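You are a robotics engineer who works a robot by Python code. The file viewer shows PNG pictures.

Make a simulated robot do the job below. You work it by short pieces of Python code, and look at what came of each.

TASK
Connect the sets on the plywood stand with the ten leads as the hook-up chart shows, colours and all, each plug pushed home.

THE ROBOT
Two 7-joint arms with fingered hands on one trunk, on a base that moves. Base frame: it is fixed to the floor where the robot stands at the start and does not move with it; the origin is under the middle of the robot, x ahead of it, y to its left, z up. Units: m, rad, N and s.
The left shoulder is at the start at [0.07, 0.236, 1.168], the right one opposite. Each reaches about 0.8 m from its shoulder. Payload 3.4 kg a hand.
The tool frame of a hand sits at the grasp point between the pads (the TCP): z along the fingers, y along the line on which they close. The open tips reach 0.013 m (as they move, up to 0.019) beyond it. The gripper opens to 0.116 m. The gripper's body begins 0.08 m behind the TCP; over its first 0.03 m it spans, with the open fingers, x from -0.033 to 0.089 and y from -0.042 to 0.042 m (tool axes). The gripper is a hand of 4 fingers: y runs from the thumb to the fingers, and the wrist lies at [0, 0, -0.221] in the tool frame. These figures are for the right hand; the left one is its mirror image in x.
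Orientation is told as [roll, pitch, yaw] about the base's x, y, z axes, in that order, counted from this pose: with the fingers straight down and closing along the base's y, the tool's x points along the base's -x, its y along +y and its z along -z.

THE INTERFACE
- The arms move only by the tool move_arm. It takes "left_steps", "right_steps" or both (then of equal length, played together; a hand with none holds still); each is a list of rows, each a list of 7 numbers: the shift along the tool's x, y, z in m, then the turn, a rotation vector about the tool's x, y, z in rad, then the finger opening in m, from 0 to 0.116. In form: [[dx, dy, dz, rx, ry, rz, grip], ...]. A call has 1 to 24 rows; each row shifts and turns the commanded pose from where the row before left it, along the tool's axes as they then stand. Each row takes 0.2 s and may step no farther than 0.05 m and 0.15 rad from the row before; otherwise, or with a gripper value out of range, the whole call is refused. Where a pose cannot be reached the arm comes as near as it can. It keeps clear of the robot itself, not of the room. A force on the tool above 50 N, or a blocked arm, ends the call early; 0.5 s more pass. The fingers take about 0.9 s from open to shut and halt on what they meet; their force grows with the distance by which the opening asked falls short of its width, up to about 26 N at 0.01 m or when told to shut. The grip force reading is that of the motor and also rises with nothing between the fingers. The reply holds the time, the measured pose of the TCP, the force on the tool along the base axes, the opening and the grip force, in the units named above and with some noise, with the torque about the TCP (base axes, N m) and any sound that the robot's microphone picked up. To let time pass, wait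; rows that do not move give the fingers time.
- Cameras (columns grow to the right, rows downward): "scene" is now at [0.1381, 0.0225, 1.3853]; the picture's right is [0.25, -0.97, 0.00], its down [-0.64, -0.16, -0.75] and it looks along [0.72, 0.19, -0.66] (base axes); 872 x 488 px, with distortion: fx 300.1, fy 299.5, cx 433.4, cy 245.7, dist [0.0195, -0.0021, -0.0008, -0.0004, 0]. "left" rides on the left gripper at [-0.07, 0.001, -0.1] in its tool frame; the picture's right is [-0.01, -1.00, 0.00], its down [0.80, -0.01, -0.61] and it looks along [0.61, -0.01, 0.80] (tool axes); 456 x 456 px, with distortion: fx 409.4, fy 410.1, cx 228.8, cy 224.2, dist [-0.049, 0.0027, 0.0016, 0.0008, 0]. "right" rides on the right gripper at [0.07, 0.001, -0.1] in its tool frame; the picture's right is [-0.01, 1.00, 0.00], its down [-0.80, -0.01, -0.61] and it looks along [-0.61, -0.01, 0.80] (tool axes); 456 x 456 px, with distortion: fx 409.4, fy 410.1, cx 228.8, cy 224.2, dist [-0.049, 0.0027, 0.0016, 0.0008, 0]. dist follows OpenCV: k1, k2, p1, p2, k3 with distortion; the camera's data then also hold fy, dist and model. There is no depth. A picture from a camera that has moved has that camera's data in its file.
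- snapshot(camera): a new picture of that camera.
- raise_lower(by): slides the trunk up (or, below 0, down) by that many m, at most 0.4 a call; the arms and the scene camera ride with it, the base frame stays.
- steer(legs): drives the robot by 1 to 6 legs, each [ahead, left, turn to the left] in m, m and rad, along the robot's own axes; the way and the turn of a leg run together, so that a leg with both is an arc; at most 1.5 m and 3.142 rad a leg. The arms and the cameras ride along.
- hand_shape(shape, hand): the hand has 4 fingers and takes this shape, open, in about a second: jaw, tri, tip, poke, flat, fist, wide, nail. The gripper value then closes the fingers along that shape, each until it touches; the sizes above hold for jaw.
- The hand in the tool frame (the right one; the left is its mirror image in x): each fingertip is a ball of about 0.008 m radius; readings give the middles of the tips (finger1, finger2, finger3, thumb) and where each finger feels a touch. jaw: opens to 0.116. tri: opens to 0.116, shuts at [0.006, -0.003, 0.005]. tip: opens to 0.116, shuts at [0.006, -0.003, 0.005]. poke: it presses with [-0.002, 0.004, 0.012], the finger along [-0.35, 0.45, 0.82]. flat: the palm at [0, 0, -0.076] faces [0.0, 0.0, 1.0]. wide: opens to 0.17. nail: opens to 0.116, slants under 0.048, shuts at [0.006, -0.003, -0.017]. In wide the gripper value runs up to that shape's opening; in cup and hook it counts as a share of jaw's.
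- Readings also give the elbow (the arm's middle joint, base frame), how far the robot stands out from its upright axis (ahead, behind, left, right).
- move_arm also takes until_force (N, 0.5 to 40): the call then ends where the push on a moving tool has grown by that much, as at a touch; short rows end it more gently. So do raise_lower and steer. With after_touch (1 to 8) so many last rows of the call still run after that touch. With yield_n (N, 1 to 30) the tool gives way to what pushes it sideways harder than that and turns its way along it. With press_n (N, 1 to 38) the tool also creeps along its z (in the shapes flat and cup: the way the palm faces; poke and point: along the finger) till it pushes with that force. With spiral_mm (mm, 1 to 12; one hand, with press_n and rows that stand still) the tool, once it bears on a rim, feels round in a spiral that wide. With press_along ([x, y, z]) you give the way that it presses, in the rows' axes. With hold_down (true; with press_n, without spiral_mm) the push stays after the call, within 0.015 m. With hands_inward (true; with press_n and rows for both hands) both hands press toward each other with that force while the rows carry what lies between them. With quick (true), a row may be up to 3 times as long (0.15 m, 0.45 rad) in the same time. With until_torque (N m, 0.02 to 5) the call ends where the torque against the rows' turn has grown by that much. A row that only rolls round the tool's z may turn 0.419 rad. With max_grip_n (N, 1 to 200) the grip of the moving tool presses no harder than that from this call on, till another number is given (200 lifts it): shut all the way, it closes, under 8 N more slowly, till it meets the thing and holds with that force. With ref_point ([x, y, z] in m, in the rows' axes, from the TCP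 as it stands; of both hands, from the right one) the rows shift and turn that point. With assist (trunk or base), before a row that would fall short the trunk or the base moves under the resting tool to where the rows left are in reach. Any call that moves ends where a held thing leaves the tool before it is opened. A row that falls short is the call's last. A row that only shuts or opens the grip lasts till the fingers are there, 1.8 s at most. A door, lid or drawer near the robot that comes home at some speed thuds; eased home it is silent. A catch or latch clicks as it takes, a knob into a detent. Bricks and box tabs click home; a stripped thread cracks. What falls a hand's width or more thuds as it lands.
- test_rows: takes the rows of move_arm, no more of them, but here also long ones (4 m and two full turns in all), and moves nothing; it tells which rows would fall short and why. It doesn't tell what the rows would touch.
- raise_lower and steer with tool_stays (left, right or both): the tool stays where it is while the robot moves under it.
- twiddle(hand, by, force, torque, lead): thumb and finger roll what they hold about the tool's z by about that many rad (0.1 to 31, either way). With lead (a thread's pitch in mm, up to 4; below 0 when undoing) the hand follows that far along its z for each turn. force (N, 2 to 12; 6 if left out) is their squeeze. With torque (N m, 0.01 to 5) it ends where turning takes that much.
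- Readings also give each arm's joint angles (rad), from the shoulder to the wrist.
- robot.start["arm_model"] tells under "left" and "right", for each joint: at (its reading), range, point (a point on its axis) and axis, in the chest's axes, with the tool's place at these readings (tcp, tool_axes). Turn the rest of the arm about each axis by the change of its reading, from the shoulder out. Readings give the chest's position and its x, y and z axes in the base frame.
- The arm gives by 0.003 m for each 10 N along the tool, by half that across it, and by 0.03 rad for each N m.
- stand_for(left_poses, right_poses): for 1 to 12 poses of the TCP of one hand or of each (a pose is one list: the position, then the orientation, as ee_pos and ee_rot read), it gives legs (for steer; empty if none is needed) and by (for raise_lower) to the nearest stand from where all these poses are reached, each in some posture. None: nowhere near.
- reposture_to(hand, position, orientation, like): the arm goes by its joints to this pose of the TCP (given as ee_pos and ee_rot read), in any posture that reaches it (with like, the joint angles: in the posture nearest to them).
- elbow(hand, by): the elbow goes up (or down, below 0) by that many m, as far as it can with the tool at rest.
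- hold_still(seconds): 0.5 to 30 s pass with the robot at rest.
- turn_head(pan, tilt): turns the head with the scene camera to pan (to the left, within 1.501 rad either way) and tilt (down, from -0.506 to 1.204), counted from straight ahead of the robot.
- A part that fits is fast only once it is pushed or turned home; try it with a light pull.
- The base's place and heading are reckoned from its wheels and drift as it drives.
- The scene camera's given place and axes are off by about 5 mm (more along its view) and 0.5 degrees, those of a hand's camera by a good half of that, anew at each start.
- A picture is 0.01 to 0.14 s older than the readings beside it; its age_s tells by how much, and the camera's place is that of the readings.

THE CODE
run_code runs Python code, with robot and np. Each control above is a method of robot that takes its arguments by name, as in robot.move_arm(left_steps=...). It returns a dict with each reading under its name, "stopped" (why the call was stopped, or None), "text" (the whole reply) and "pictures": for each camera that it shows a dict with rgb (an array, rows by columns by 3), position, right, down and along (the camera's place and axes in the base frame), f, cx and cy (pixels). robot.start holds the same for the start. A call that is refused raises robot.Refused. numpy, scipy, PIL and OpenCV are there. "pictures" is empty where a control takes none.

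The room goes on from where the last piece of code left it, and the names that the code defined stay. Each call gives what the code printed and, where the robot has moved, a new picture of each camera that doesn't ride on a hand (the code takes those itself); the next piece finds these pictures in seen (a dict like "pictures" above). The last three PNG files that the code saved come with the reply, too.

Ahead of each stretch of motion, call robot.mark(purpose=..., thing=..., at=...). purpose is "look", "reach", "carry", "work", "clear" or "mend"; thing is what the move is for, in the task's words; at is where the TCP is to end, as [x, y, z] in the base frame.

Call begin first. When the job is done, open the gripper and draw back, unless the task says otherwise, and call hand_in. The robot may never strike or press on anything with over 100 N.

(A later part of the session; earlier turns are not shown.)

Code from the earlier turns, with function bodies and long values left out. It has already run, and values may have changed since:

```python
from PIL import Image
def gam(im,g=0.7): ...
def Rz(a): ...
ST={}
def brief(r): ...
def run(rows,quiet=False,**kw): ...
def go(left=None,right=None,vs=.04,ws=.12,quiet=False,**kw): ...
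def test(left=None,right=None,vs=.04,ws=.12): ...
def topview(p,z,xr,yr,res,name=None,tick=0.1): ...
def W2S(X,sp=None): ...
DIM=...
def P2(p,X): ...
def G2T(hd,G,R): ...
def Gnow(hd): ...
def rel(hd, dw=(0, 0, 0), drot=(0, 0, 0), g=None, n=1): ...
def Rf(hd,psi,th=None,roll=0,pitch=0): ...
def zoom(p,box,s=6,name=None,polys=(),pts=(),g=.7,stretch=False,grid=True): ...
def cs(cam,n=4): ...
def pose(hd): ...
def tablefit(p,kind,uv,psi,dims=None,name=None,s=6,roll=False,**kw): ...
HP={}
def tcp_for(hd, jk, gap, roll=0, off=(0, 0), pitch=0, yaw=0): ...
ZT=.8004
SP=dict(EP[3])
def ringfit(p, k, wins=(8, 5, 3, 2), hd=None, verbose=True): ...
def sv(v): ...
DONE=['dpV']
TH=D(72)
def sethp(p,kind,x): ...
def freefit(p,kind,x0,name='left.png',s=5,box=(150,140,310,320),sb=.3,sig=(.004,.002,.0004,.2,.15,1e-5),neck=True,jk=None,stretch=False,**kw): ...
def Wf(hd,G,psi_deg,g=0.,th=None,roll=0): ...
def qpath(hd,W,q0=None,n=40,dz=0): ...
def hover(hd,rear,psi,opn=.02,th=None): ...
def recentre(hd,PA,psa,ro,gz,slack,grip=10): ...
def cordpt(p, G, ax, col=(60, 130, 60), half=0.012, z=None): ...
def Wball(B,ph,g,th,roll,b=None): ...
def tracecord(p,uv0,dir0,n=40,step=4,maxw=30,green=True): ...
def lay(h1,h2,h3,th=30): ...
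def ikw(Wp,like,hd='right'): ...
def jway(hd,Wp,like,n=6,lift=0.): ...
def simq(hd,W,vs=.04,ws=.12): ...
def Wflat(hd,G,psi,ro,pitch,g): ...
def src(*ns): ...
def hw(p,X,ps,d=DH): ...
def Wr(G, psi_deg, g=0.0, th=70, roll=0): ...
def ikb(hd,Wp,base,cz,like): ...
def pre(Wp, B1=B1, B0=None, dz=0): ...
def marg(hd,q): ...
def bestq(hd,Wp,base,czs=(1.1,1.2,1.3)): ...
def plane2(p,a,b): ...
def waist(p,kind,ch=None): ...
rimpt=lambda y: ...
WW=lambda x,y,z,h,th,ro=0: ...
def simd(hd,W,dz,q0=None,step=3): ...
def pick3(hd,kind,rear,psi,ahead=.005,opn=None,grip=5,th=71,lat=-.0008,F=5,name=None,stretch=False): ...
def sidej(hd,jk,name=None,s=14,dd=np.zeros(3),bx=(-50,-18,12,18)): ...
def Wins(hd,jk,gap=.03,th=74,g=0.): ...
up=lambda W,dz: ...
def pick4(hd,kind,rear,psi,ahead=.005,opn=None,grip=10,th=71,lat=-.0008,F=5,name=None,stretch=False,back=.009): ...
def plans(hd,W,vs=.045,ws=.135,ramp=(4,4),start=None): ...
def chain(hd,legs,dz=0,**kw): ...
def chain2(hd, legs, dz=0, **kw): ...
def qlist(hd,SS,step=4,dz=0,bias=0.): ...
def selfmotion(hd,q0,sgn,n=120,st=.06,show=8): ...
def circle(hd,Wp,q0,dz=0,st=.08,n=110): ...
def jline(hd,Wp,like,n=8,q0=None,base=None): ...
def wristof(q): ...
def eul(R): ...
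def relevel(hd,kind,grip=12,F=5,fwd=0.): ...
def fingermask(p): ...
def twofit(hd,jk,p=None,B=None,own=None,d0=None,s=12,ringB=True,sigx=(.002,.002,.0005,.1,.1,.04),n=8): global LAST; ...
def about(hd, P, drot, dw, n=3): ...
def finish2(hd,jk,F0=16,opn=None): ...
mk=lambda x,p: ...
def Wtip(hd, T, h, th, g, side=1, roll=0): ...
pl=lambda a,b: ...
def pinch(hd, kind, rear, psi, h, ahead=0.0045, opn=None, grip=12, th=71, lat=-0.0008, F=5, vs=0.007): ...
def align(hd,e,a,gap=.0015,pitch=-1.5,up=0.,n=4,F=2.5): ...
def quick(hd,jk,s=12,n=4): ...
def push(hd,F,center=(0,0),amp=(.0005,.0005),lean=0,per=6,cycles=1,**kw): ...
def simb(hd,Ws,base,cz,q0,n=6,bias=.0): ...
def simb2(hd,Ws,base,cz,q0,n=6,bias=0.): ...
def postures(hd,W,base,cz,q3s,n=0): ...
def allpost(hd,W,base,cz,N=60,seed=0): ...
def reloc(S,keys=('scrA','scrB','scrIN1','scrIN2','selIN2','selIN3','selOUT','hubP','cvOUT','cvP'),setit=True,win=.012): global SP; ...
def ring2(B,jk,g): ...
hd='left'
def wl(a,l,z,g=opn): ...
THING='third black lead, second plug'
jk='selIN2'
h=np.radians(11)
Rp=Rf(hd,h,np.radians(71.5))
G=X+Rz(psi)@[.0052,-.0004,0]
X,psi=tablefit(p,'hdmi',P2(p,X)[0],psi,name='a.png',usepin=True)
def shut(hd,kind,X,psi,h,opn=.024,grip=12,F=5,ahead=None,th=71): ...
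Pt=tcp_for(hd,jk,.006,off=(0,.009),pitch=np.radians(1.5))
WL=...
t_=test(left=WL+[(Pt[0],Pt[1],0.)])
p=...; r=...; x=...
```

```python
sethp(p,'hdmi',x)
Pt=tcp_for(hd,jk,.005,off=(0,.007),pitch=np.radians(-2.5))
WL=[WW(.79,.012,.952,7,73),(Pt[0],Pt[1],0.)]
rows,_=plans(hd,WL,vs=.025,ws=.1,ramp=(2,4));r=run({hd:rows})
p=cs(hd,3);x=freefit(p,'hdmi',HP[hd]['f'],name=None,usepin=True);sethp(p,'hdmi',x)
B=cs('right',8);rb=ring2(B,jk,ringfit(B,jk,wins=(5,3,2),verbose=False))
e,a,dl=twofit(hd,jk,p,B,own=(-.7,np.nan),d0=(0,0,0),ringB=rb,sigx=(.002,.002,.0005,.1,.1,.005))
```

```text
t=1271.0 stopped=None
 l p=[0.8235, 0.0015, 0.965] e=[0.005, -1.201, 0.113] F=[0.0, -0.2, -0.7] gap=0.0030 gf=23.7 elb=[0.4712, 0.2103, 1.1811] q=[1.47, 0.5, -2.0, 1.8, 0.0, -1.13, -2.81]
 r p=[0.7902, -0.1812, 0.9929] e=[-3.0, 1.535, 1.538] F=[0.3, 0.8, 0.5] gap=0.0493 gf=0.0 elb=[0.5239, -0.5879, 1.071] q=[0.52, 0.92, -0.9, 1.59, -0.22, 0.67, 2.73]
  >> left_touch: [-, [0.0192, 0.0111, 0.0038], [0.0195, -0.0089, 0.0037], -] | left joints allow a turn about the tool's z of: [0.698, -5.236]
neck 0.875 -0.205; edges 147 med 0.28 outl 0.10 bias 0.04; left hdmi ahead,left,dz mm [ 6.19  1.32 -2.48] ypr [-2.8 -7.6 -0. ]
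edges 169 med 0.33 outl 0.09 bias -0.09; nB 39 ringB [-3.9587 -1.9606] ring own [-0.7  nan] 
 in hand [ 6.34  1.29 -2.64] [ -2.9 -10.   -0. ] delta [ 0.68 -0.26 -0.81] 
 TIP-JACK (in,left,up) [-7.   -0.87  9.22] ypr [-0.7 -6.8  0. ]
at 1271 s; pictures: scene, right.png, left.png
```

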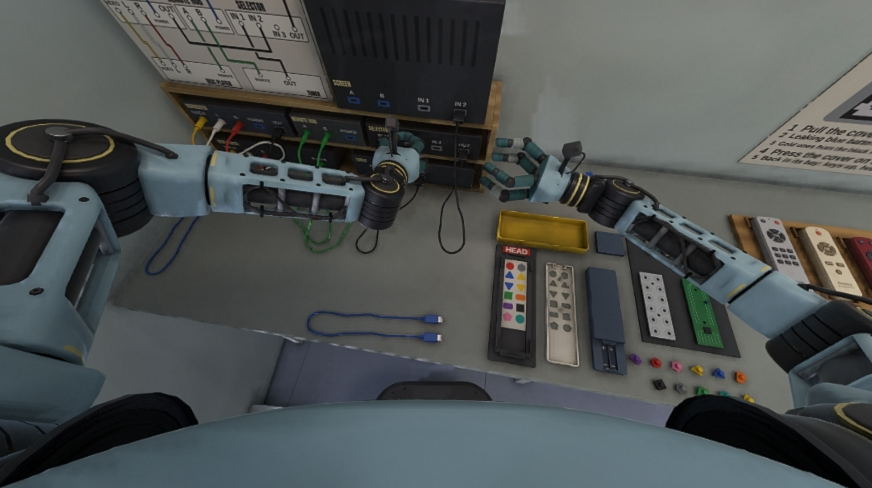

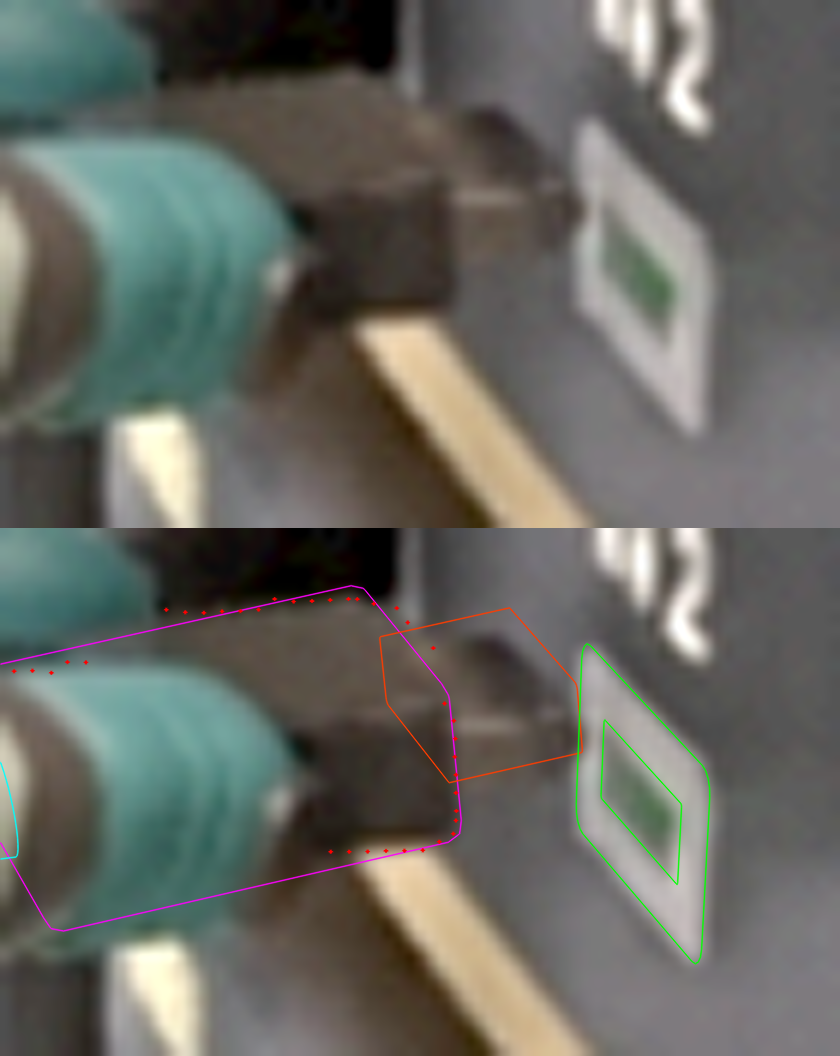

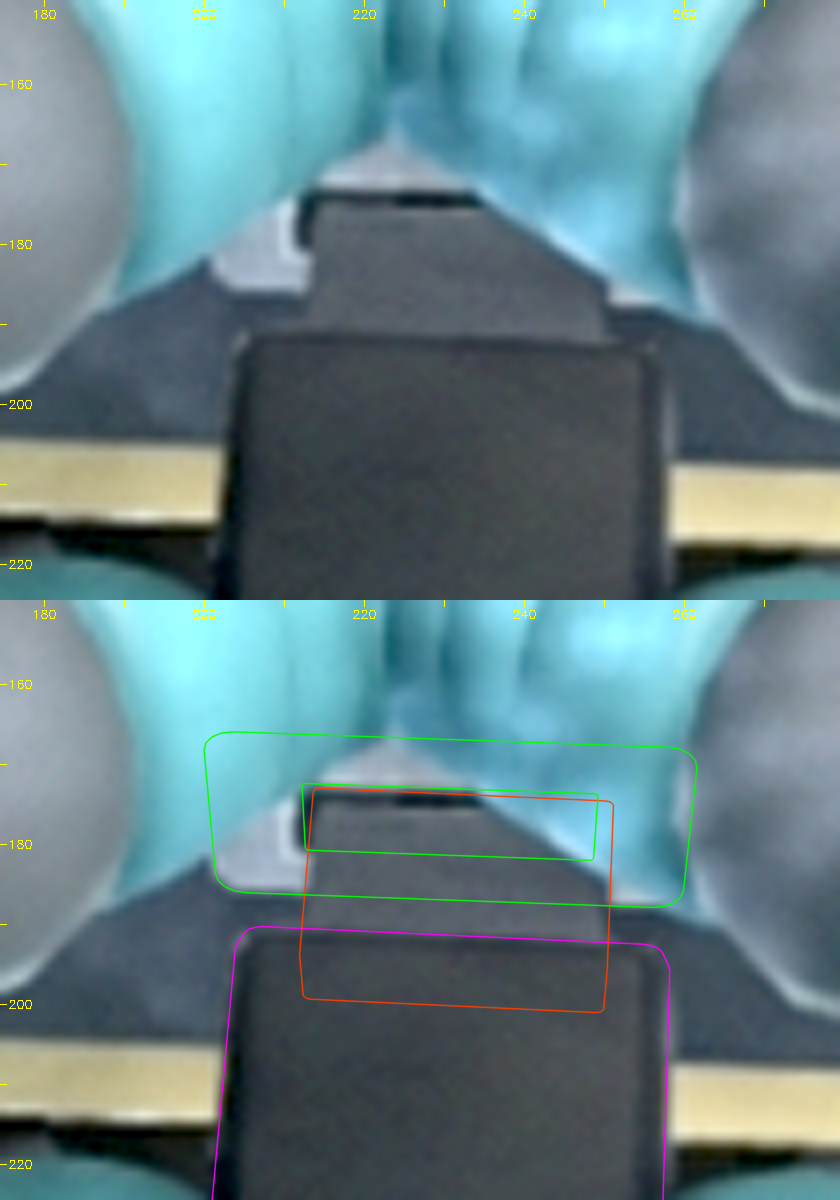

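```python
HP[hd]['f']=np.array([.0059,.0013,-.0023,np.radians(-2.8),np.radians(-2.5),0])
e,a,dl=twofit(hd,jk,p,B,own=(-1.,np.nan),d0=(.0005,-.0003,0),ringB=rb,sigx=(.002,.002,.0005,.1,.01,.005))
```

```text
edges 161 med 0.26 outl 0.07 bias 0.22; nB 44 ringB [-3.9587 -1.9606] ring own [-1. nan] 
 in hand [ 5.96  1.3  -2.1 ] [-2.6 -2.8 -0. ] delta [-0.11 -0.4   0.05] 
 TIP-JACK (in,left,up) [-7.18 -0.88  7.04] ypr [-0.4  0.4  0. ]
at 1271 s; pictures: right.png, left.png
```

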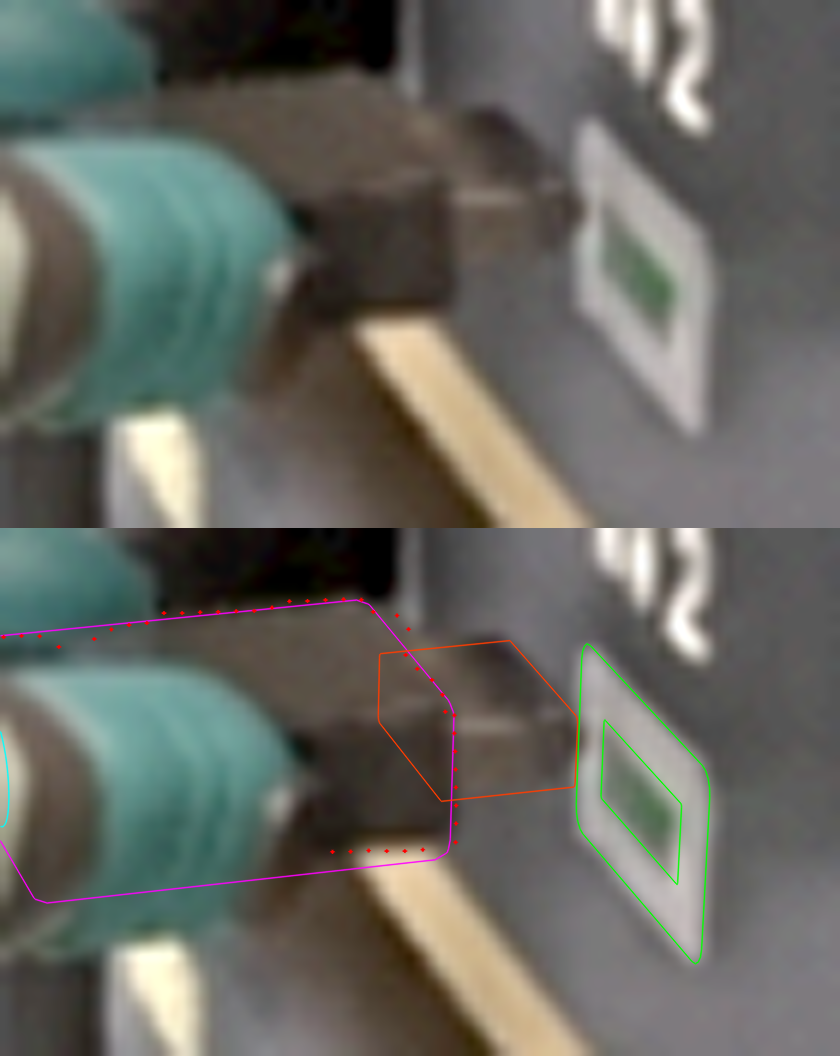

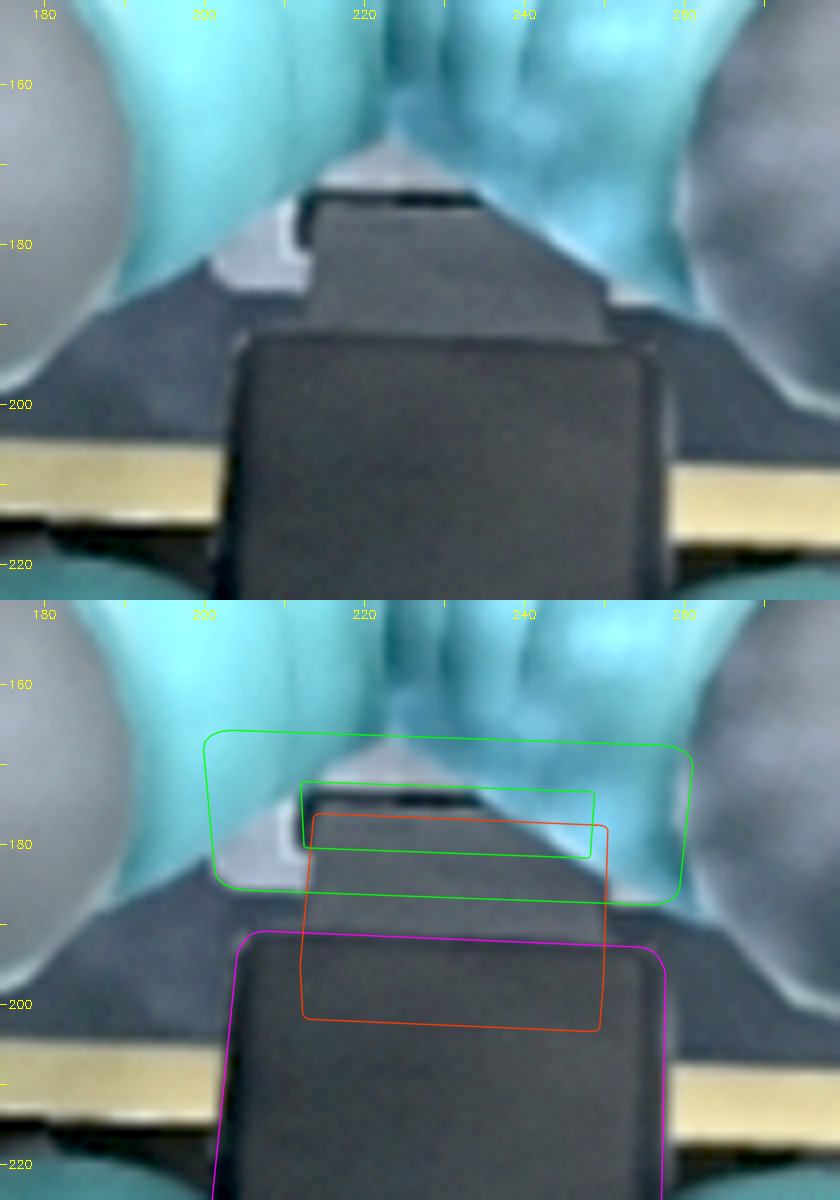

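```python
robot.mark(purpose='work',thing='third black lead, second plug into selector IN 2',at=tcp_for(hd,jk,-.0085)[0].tolist())
e=e+[.0005,0,.0002]
r=align(hd,e,a,gap=.0016,pitch=-1.)
p=cs(hd,3);B=cs('right',8);rb=ring2(B,jk,rb)
e,a,dl=twofit(hd,jk,p,B,own=(-1.,np.nan),d0=dl,ringB=rb,sigx=(.002,.002,.0005,.1,.015,.005))
```

```text
1272.3 [-0.7, -0.5, -0.7] []
edges 164 med 0.20 outl 0.05 bias 0.34; nB 39 ringB [-4.0399 -2.0239] ring own [-1. nan] 
 in hand [ 6.01  1.34 -2.19] [-2.6 -2.7 -0.1] delta [-0.23 -0.39 -0.12] 
 TIP-JACK (in,left,up) [-1.74 -1.49 -0.45] ypr [ 0.  -0.5  0.1]
at 1273 s; pictures: scene, right.png, left.png
```

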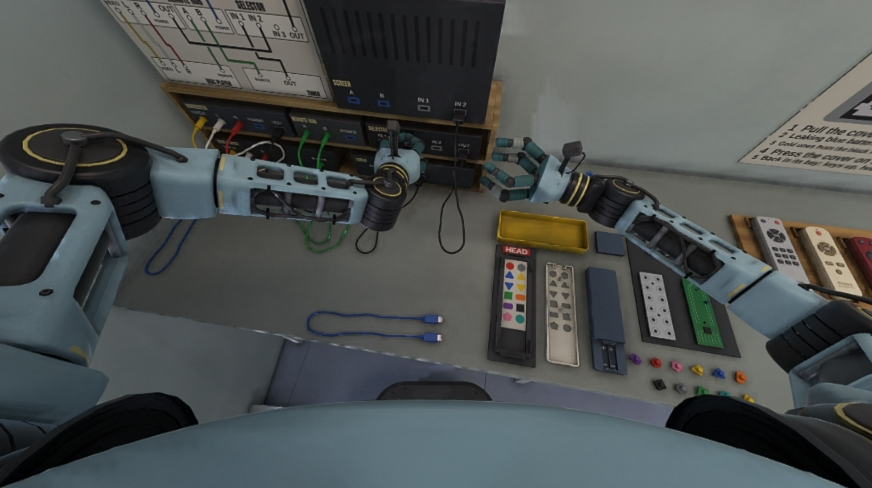

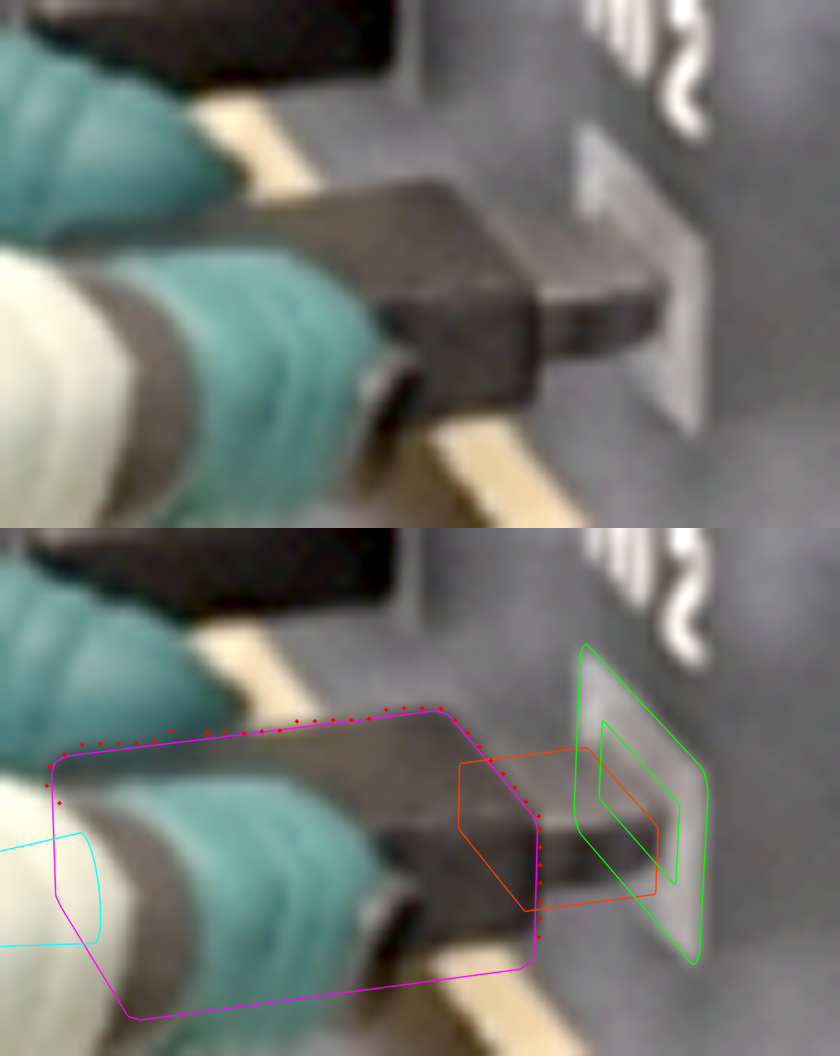

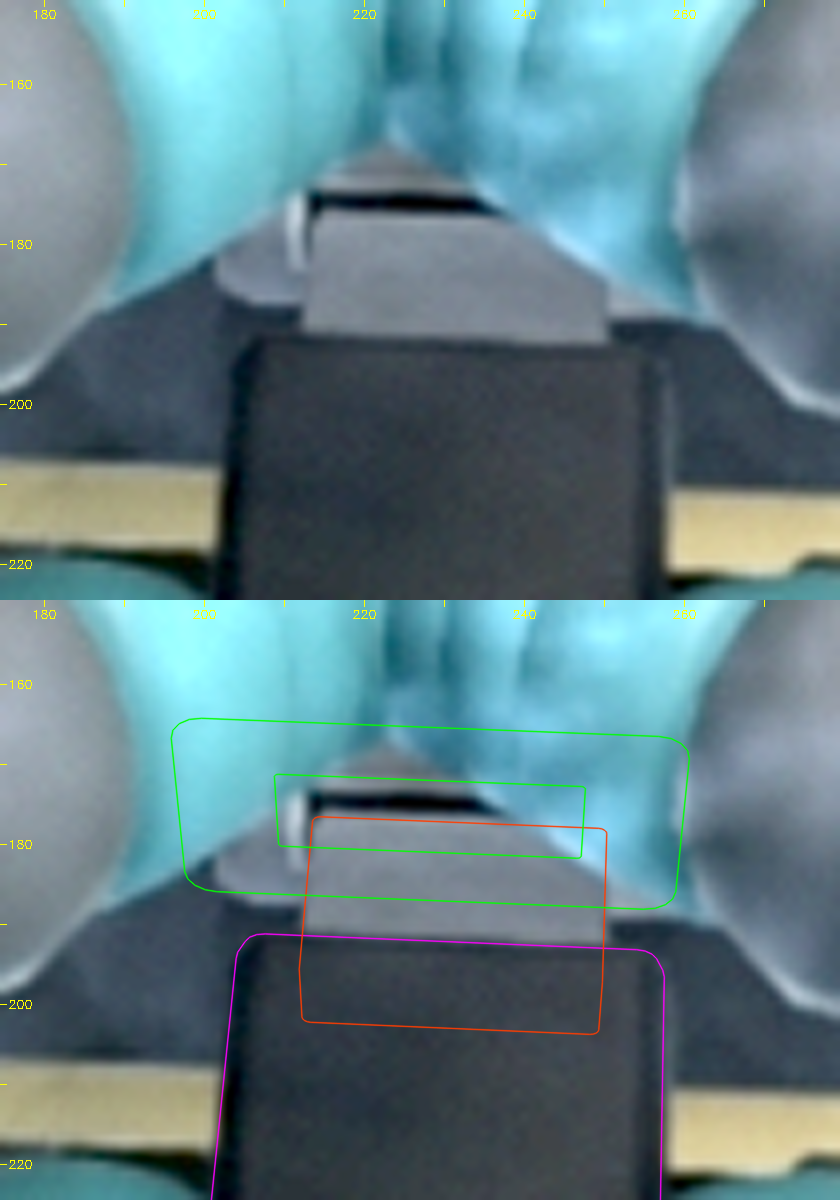

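```python
r=run({hd:rel(hd,sv([.0011,.0001,0]),n=1)},until_force=2.5,quiet=True);print(r['t'],r[hd+'_wrist_force'])
r=push(hd,3.5,amp=(.0006,.0006),per=8)
p,B=quick(hd,jk)
```

```text
1273.2 [-1.0, 0.5, -0.8]
1275.2 F [-1.7  0.5 -0.1] dG [0.  1.3 1.1] None [None, [0.019, 0.011, 0.0037], [0.0187, -0.0093, 0.0042], None] []
at 1276 s; pictures: scene, a.png
```

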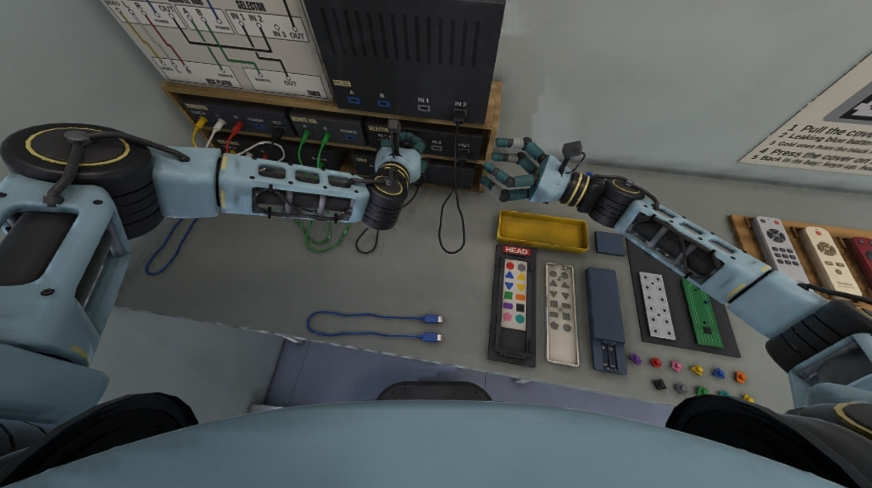

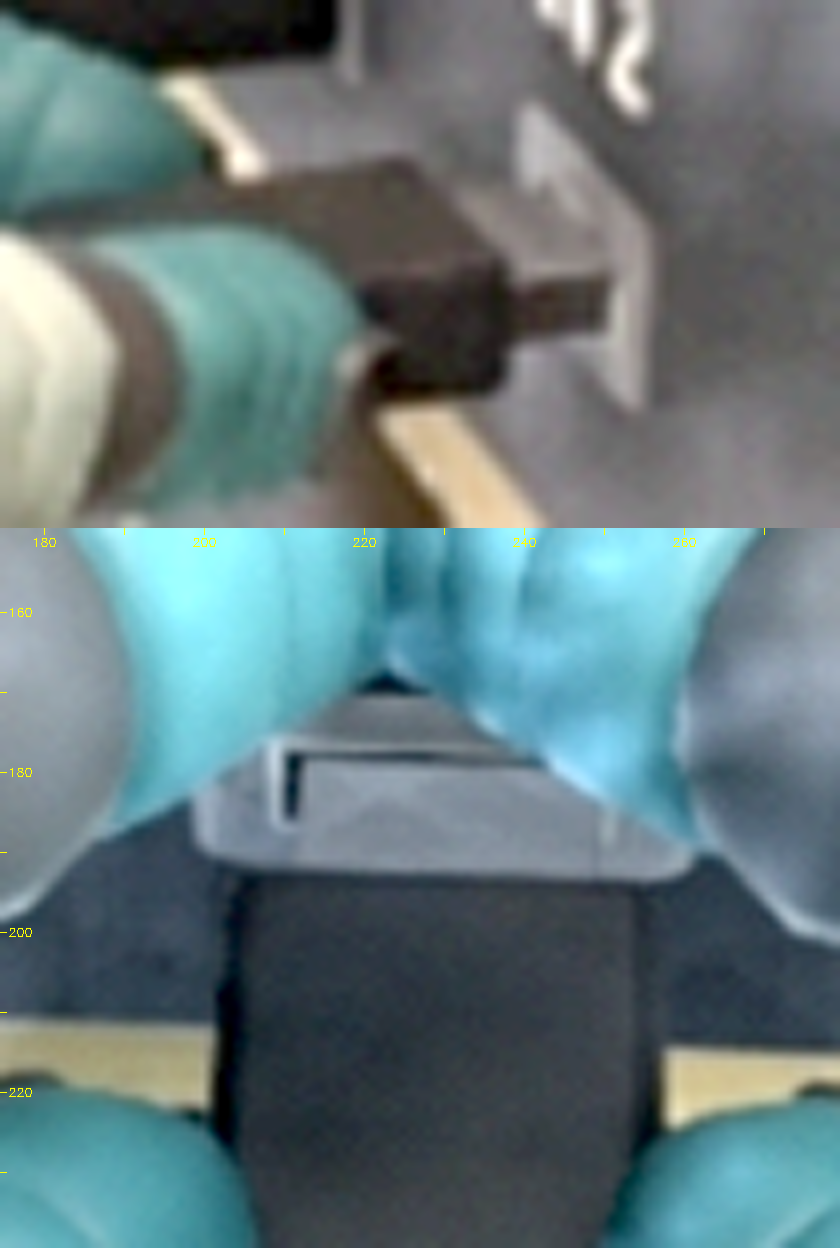

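```python
r=push(hd,8,center=(.0003,-.0003))
f=Rz(-SP['yaw'])@r[hd+'_wrist_force']
p,B=quick(hd,jk)
```

```text
1277.5 F [-6.4  1.   0.1] dG [ 1.3 -0.2  0.3] None [None, [0.0183, 0.011, 0.0045], [0.0181, -0.0092, 0.0042], None] []
at 1278 s; pictures: scene, a.png
```

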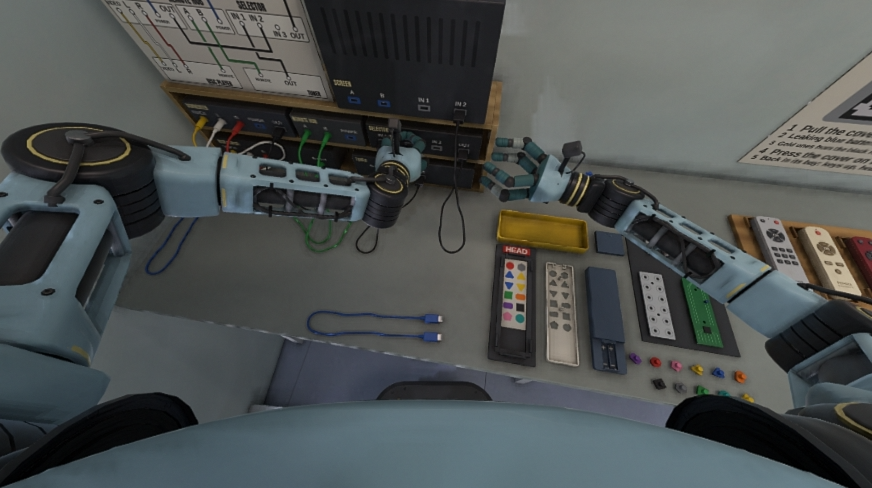

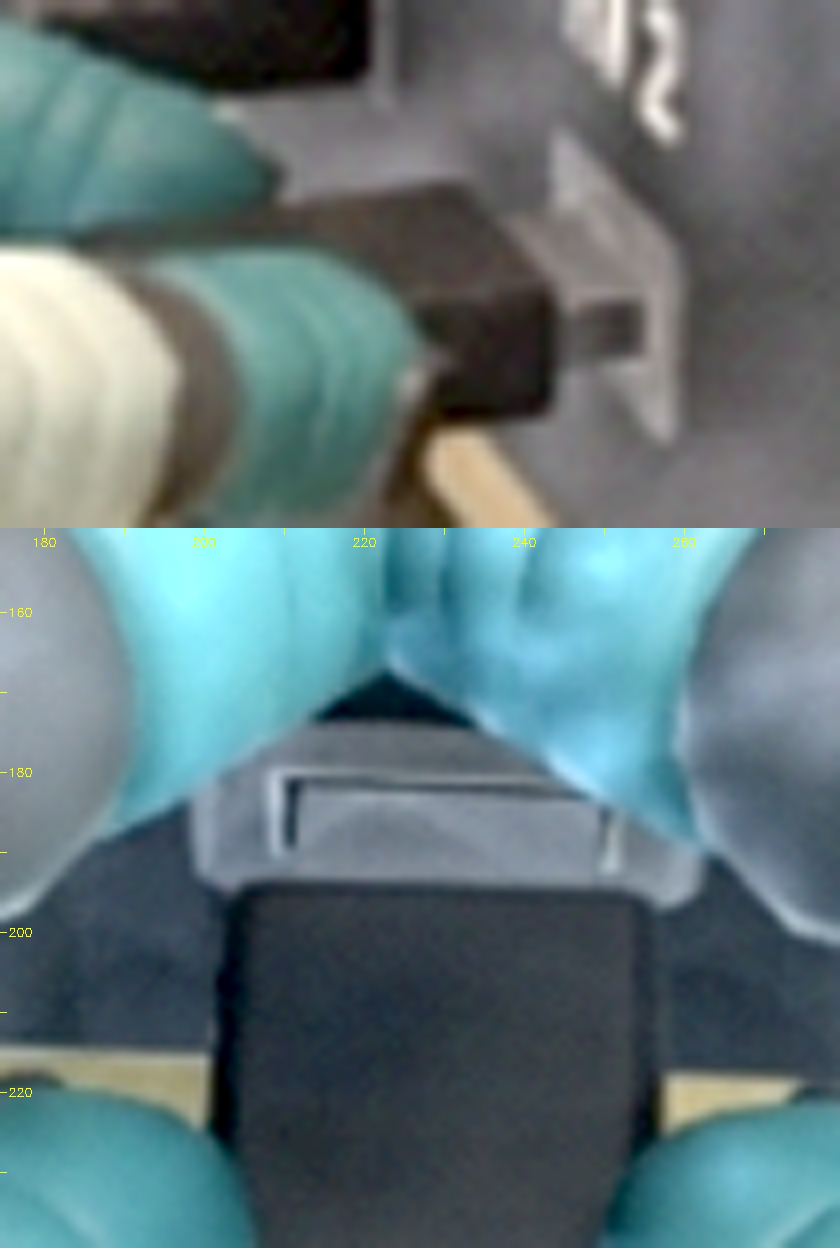

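```python
r=push(hd,11,lean=9,center=(.0002,-.0004))
if not r.get('heard'): r=push(hd,17,lean=5,max_grip_n=200)
p,B=quick(hd,jk)
```

```text
1279.8 F [-11.1   0.5  -0.5] dG [ 3.4  0.7 -2. ] None [None, [0.0192, 0.0108, 0.0043], [0.0193, -0.0091, 0.0042], None] []
1281.5 F [-15.2   1.8  -0.8] dG [ 4.6 -0.3  1.7] snap [None, [0.0186, 0.0118, 0.0038], [0.0196, -0.0082, 0.003], None] []
at 1282 s; pictures: scene, a.png
```

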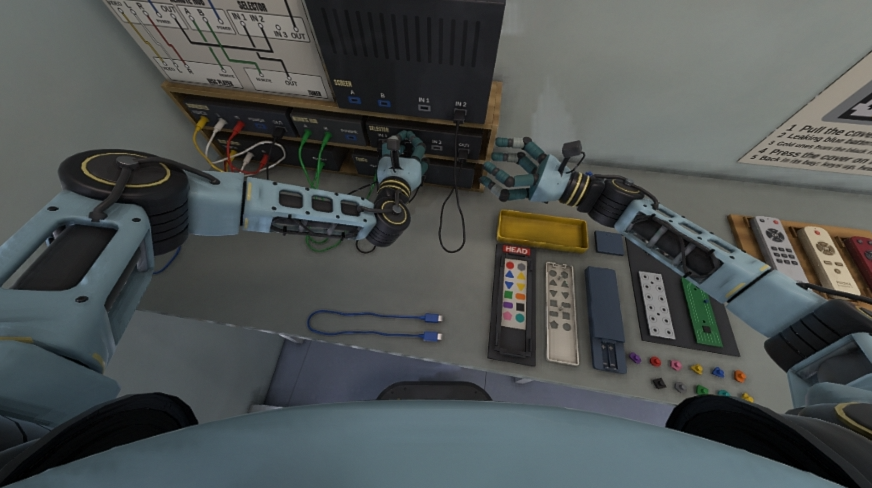

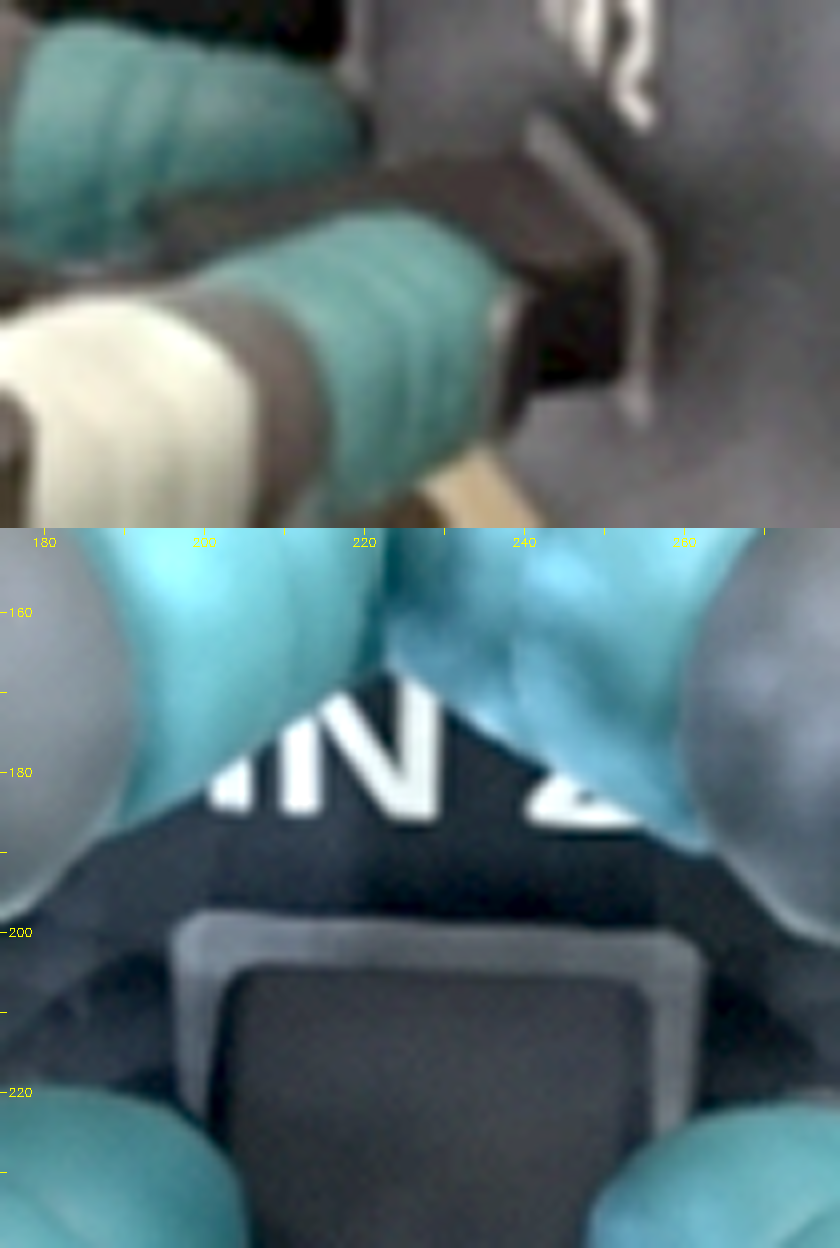

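```python
p=finish2(hd,jk,17);DONE.append(jk);HP.pop(hd);brief(ST)
S=cs('scene',6);topview(S,ZT,(.40,.62),(-.27,.16),.0004,'a.png',tick=.05)
```

```text
pull (in,left,up) N [0.5 0.4 0.5] None
pull (in,left,up) N [ 4.1  1.4 -0.1] None
None 1284.8
t=1284.8 stopped=None
 l p=[0.8343, 0.0042, 0.9566] e=[-0.091, -1.465, 0.217] F=[-0.9, 0.2, -0.5] gap=0.0271 gf=0.1 elb=[0.4729, 0.1928, 1.1477] q=[1.33, 0.43, -2.05, 1.65, -0.39, -1.23, -2.6]
 r p=[0.7932, -0.1816, 0.9927] e=[-3.002, 1.535, 1.535] F=[0.2, 0.9, -0.1] gap=0.0493 gf=0.0 elb=[0.5235, -0.5842, 1.0691] q=[0.52, 0.92, -0.9, 1.59, -0.22, 0.67, 2.73]
  >> left_mean force: [0.93, 0.43, -0.15] | right_mean force: [0.24, 0.12, -0.06] | left joints allow a turn about the tool's z of: [0.873, -6.283]
at 1285 s; pictures: scene, left.png, a.png
```

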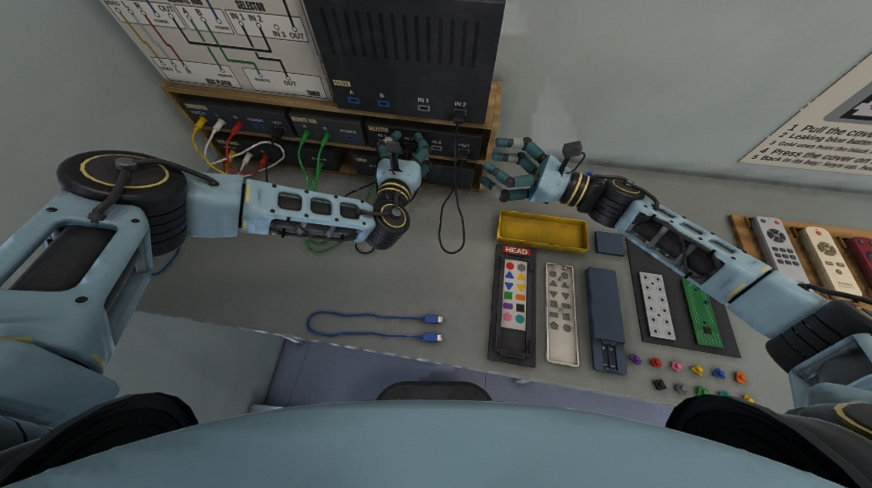

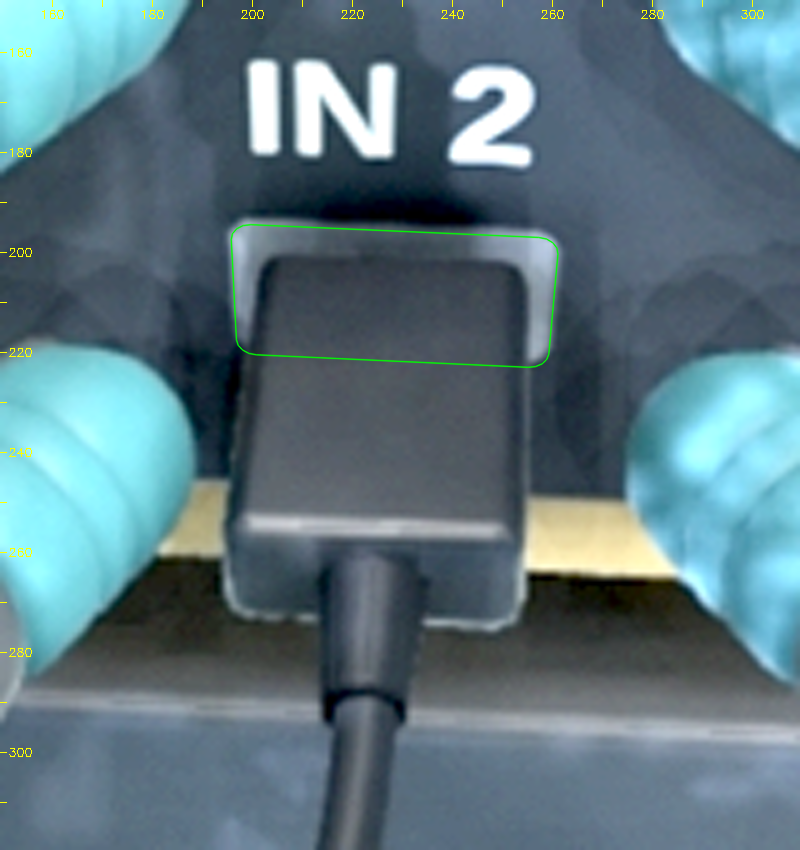

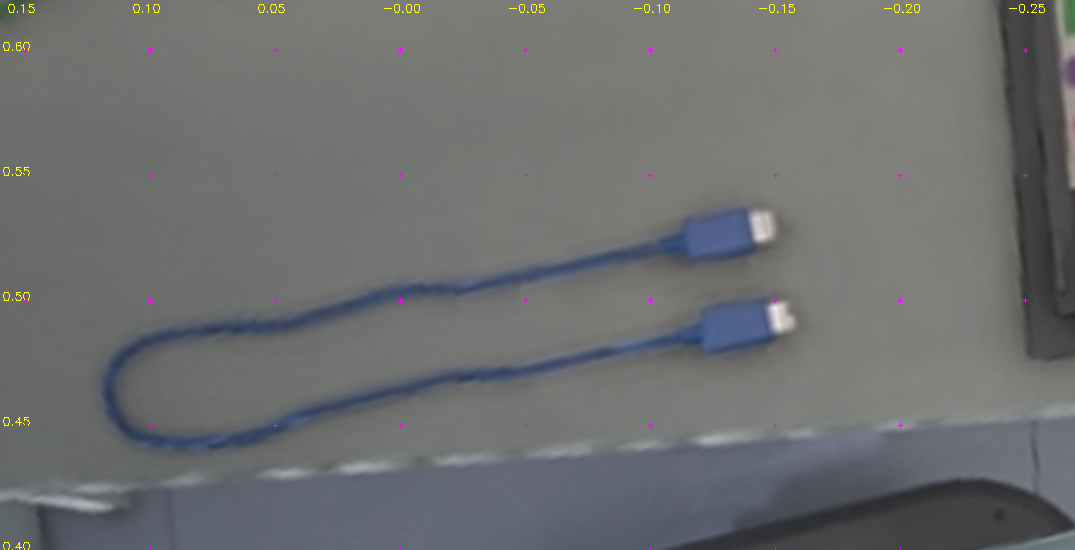

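```python
o,R=pose('left');o2,R2=pose('right')
rr=np.array([.523,-.114,ZT+.0046]);psi=np.radians(-79)
HB=up(hover('left',rr+Rz(psi)@[-.01,0,0],psi,.022),.006)
WL=[(o+sv([-.03,0,.008]),R,.027),Wf('left',[.735,-.01,.975],-8,.025,82),Wf('left',[.63,-.05,.94],-42,.024,78),Wf('left',[.545,-.085,.885],-70,.022,74),HB]
SIDE6=Wf('right',[.742,-.012,.985],57,.05,88)
WR=[(o2+[-.01,-.003,.003],R2,.05),Wf('right',[.765,-.19,1.0],77,.05,92),Wf('right',[.72,-.18,1.03],70,.05,91),Wf('right',[.70,-.10,1.02],61,.05,89),SIDE6]
t_=test(left=WL,right=WR);qpath('left',WL);qpath('right',WR)
WL2=WL+[Wf('left',[.524,-.118,.809],-79,.02,71),Wf('left',[.55,-.09,.86],-68,0,76),Wf('left',[.60,.02,.925],-35,0,82),Wf('left',[.70,.125,.955],-3,0,78),Wins('left','hubP',.035,66),Wins('left','hubP',.022,84)]
t_=test(left=WL2,right=WR+[WR[-1]]*6);qpath('left',WL2)
```

```text
16 rows: every row is in reach
left fingertips at the last pose, as now bent (base frame): [[0.54, -0.103, 0.871], [0.538, -0.091, 0.835], [0.495, -0.099, 0.835], [0.498, -0.111, 0.871]]
right fingertips at the last pose, as now bent (base frame): [[0.77, -0.027, 1.023], [0.769, -0.028, 0.985], [0.713, 0.007, 0.985], [0.715, 0.009, 1.023]]
[0.84 0.   0.96] [ 1.33  0.42 -2.04  1.63 -0.38 -1.22 -2.59] 0.0000 [0.48 0.19 1.14]
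[ 0.72 -0.01  0.99] [ 1.5   0.8  -2.21  2.18 -0.6  -1.1  -2.63] 0.0000 [0.41 0.27 1.19]
[ 0.65 -0.04  0.97] [ 1.55  1.03 -2.37  2.25 -1.18 -0.63 -2.36] 0.0001 [0.36 0.3  1.2 ]
[ 0.57 -0.08  0.92] [ 1.62  0.96 -2.57  2.15 -2.04 -0.52 -1.69] 0.0001 [0.37 0.29 1.2 ]
[ 0.52 -0.1   0.86] [ 1.47  0.77 -2.57  1.93 -2.38 -0.6  -1.48] 0.0000 [0.41 0.27 1.18]
[ 0.79 -0.18  0.99] [ 0.53  0.92 -0.91  1.58 -0.22  0.68  2.73] 0.0000 [ 0.53 -0.58  1.07]
[ 0.71 -0.17  1.05] [ 0.12  1.07 -0.63  2.22 -0.03  0.08  2.49] 0.0001 [ 0.47 -0.63  1.08]
[ 0.73 -0.03  1.01] [ 0.32  0.49 -0.89  1.97 -0.22 -0.31  2.34] 0.0001 [ 0.49 -0.5   0.99]
[ 0.74 -0.01  1.  ] [ 0.35  0.42 -0.9   1.88 -0.24 -0.3   2.33] 0.0000 [ 0.5  -0.48  0.98]
34 rows: every row is in reach
left fingertips at the last pose, as now bent (base frame): [[0.824, 0.164, 0.976], [0.819, 0.165, 0.939], [0.822, 0.121, 0.939], [0.827, 0.122, 0.976]]
right fingertips at the last pose, as now bent (base frame): [[0.77, -0.027, 1.022], [0.769, -0.028, 0.984], [0.713, 0.007, 0.985], [0.714, 0.009, 1.022]]
[0.84 0.   0.96] [ 1.33  0.42 -2.04  1.63 -0.38 -1.22 -2.59] 0.0000 [0.48 0.19 1.14]
[ 0.72 -0.01  0.99] [ 1.5   0.8  -2.22  2.19 -0.6  -1.09 -2.63] 0.0000 [0.41 0.27 1.19]
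[ 0.64 -0.04  0.97] [ 1.54  1.03 -2.38  2.24 -1.2  -0.62 -2.35] 0.0001 [0.35 0.3  1.2 ]
[ 0.56 -0.08  0.92] [ 1.62  0.96 -2.57  2.14 -2.07 -0.52 -1.67] 0.0000 [0.37 0.29 1.2 ]
[ 0.53 -0.11  0.84] [ 1.34  0.77 -2.45  1.9  -2.28 -0.56 -1.58] 0.0000 [0.41 0.26 1.15]
[ 0.58 -0.03  0.92] [ 1.31  1.23 -2.3   2.16 -2.01 -0.53 -1.83] 0.0000 [0.3  0.31 1.17]
[0.63 0.07 0.96] [ 1.27  1.4  -2.15  2.25 -1.37 -0.6  -2.27] 0.0000 [0.25 0.32 1.18]
[0.75 0.13 0.97] [ 1.41  1.11 -2.03  2.05 -0.46 -0.76 -2.73] 0.0001 [0.34 0.3  1.18]
[0.82 0.14 0.96] [ 1.29  0.86 -1.93  1.71 -0.58 -0.83 -2.57] 0.0000 [0.39 0.27 1.15]
[0.82 0.14 0.96] [ 1.25  0.85 -1.92  1.69 -0.68 -0.87 -2.5 ] 0.0000 [0.39 0.27 1.15]
at 1285 s; pictures: scene
```

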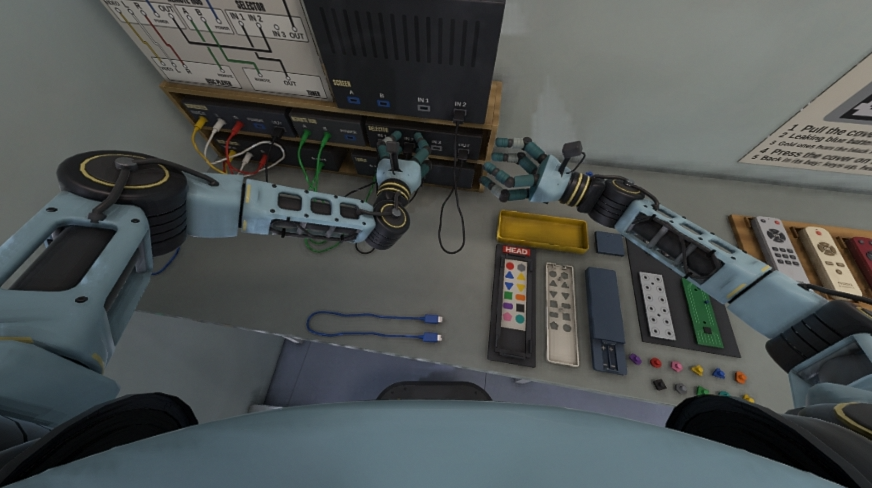

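```python
THING='first blue lead, first plug';jk='hubP'
robot.mark(purpose='reach',thing=THING,at=HB[0].tolist())
r=go(left=WL,right=WR)
p=cs('left',5);Image.fromarray(gam(p['rgb'].astype(float),.7)).resize((912,912)).save('left.png')
B=cs('right',4);Image.fromarray(gam(B['rgb'].astype(float),.7)).resize((912,912)).save('right.png')
X,psi=tablefit(p,'usb',P2(p,rr)[0],psi,name='a.png',usepin=True)
```

```text
t=1289.3 stopped=None
 l p=[0.5178, -0.0982, 0.8545] e=[0.007, -1.256, -1.384] F=[0.5, 0.4, -0.1] gap=0.0235 gf=0.0 elb=[0.3918, 0.2794, 1.1632] q=[1.39, 0.84, -2.46, 1.94, -2.52, -0.54, -1.39]
 r p=[0.7431, -0.0155, 1.0041] e=[-0.01, 1.533, -2.151] F=[0.0, 0.8, -0.9] gap=0.0493 gf=0.1 elb=[0.4939, -0.4758, 0.9816] q=[0.34, 0.42, -0.88, 1.88, -0.17, -0.29, 2.26]
  >> left joints allow a turn about the tool's z of: [1.745, -4.363] | right joints allow a turn about the tool's z of: [2.269, -6.283]
edges 171 med 0.43 outl 0.13 bias -0.15; usb rear [ 0.5209 -0.1161  0.805 ] psi -79.3
at 1290 s; pictures: scene, left.png, right.png, a.png
```

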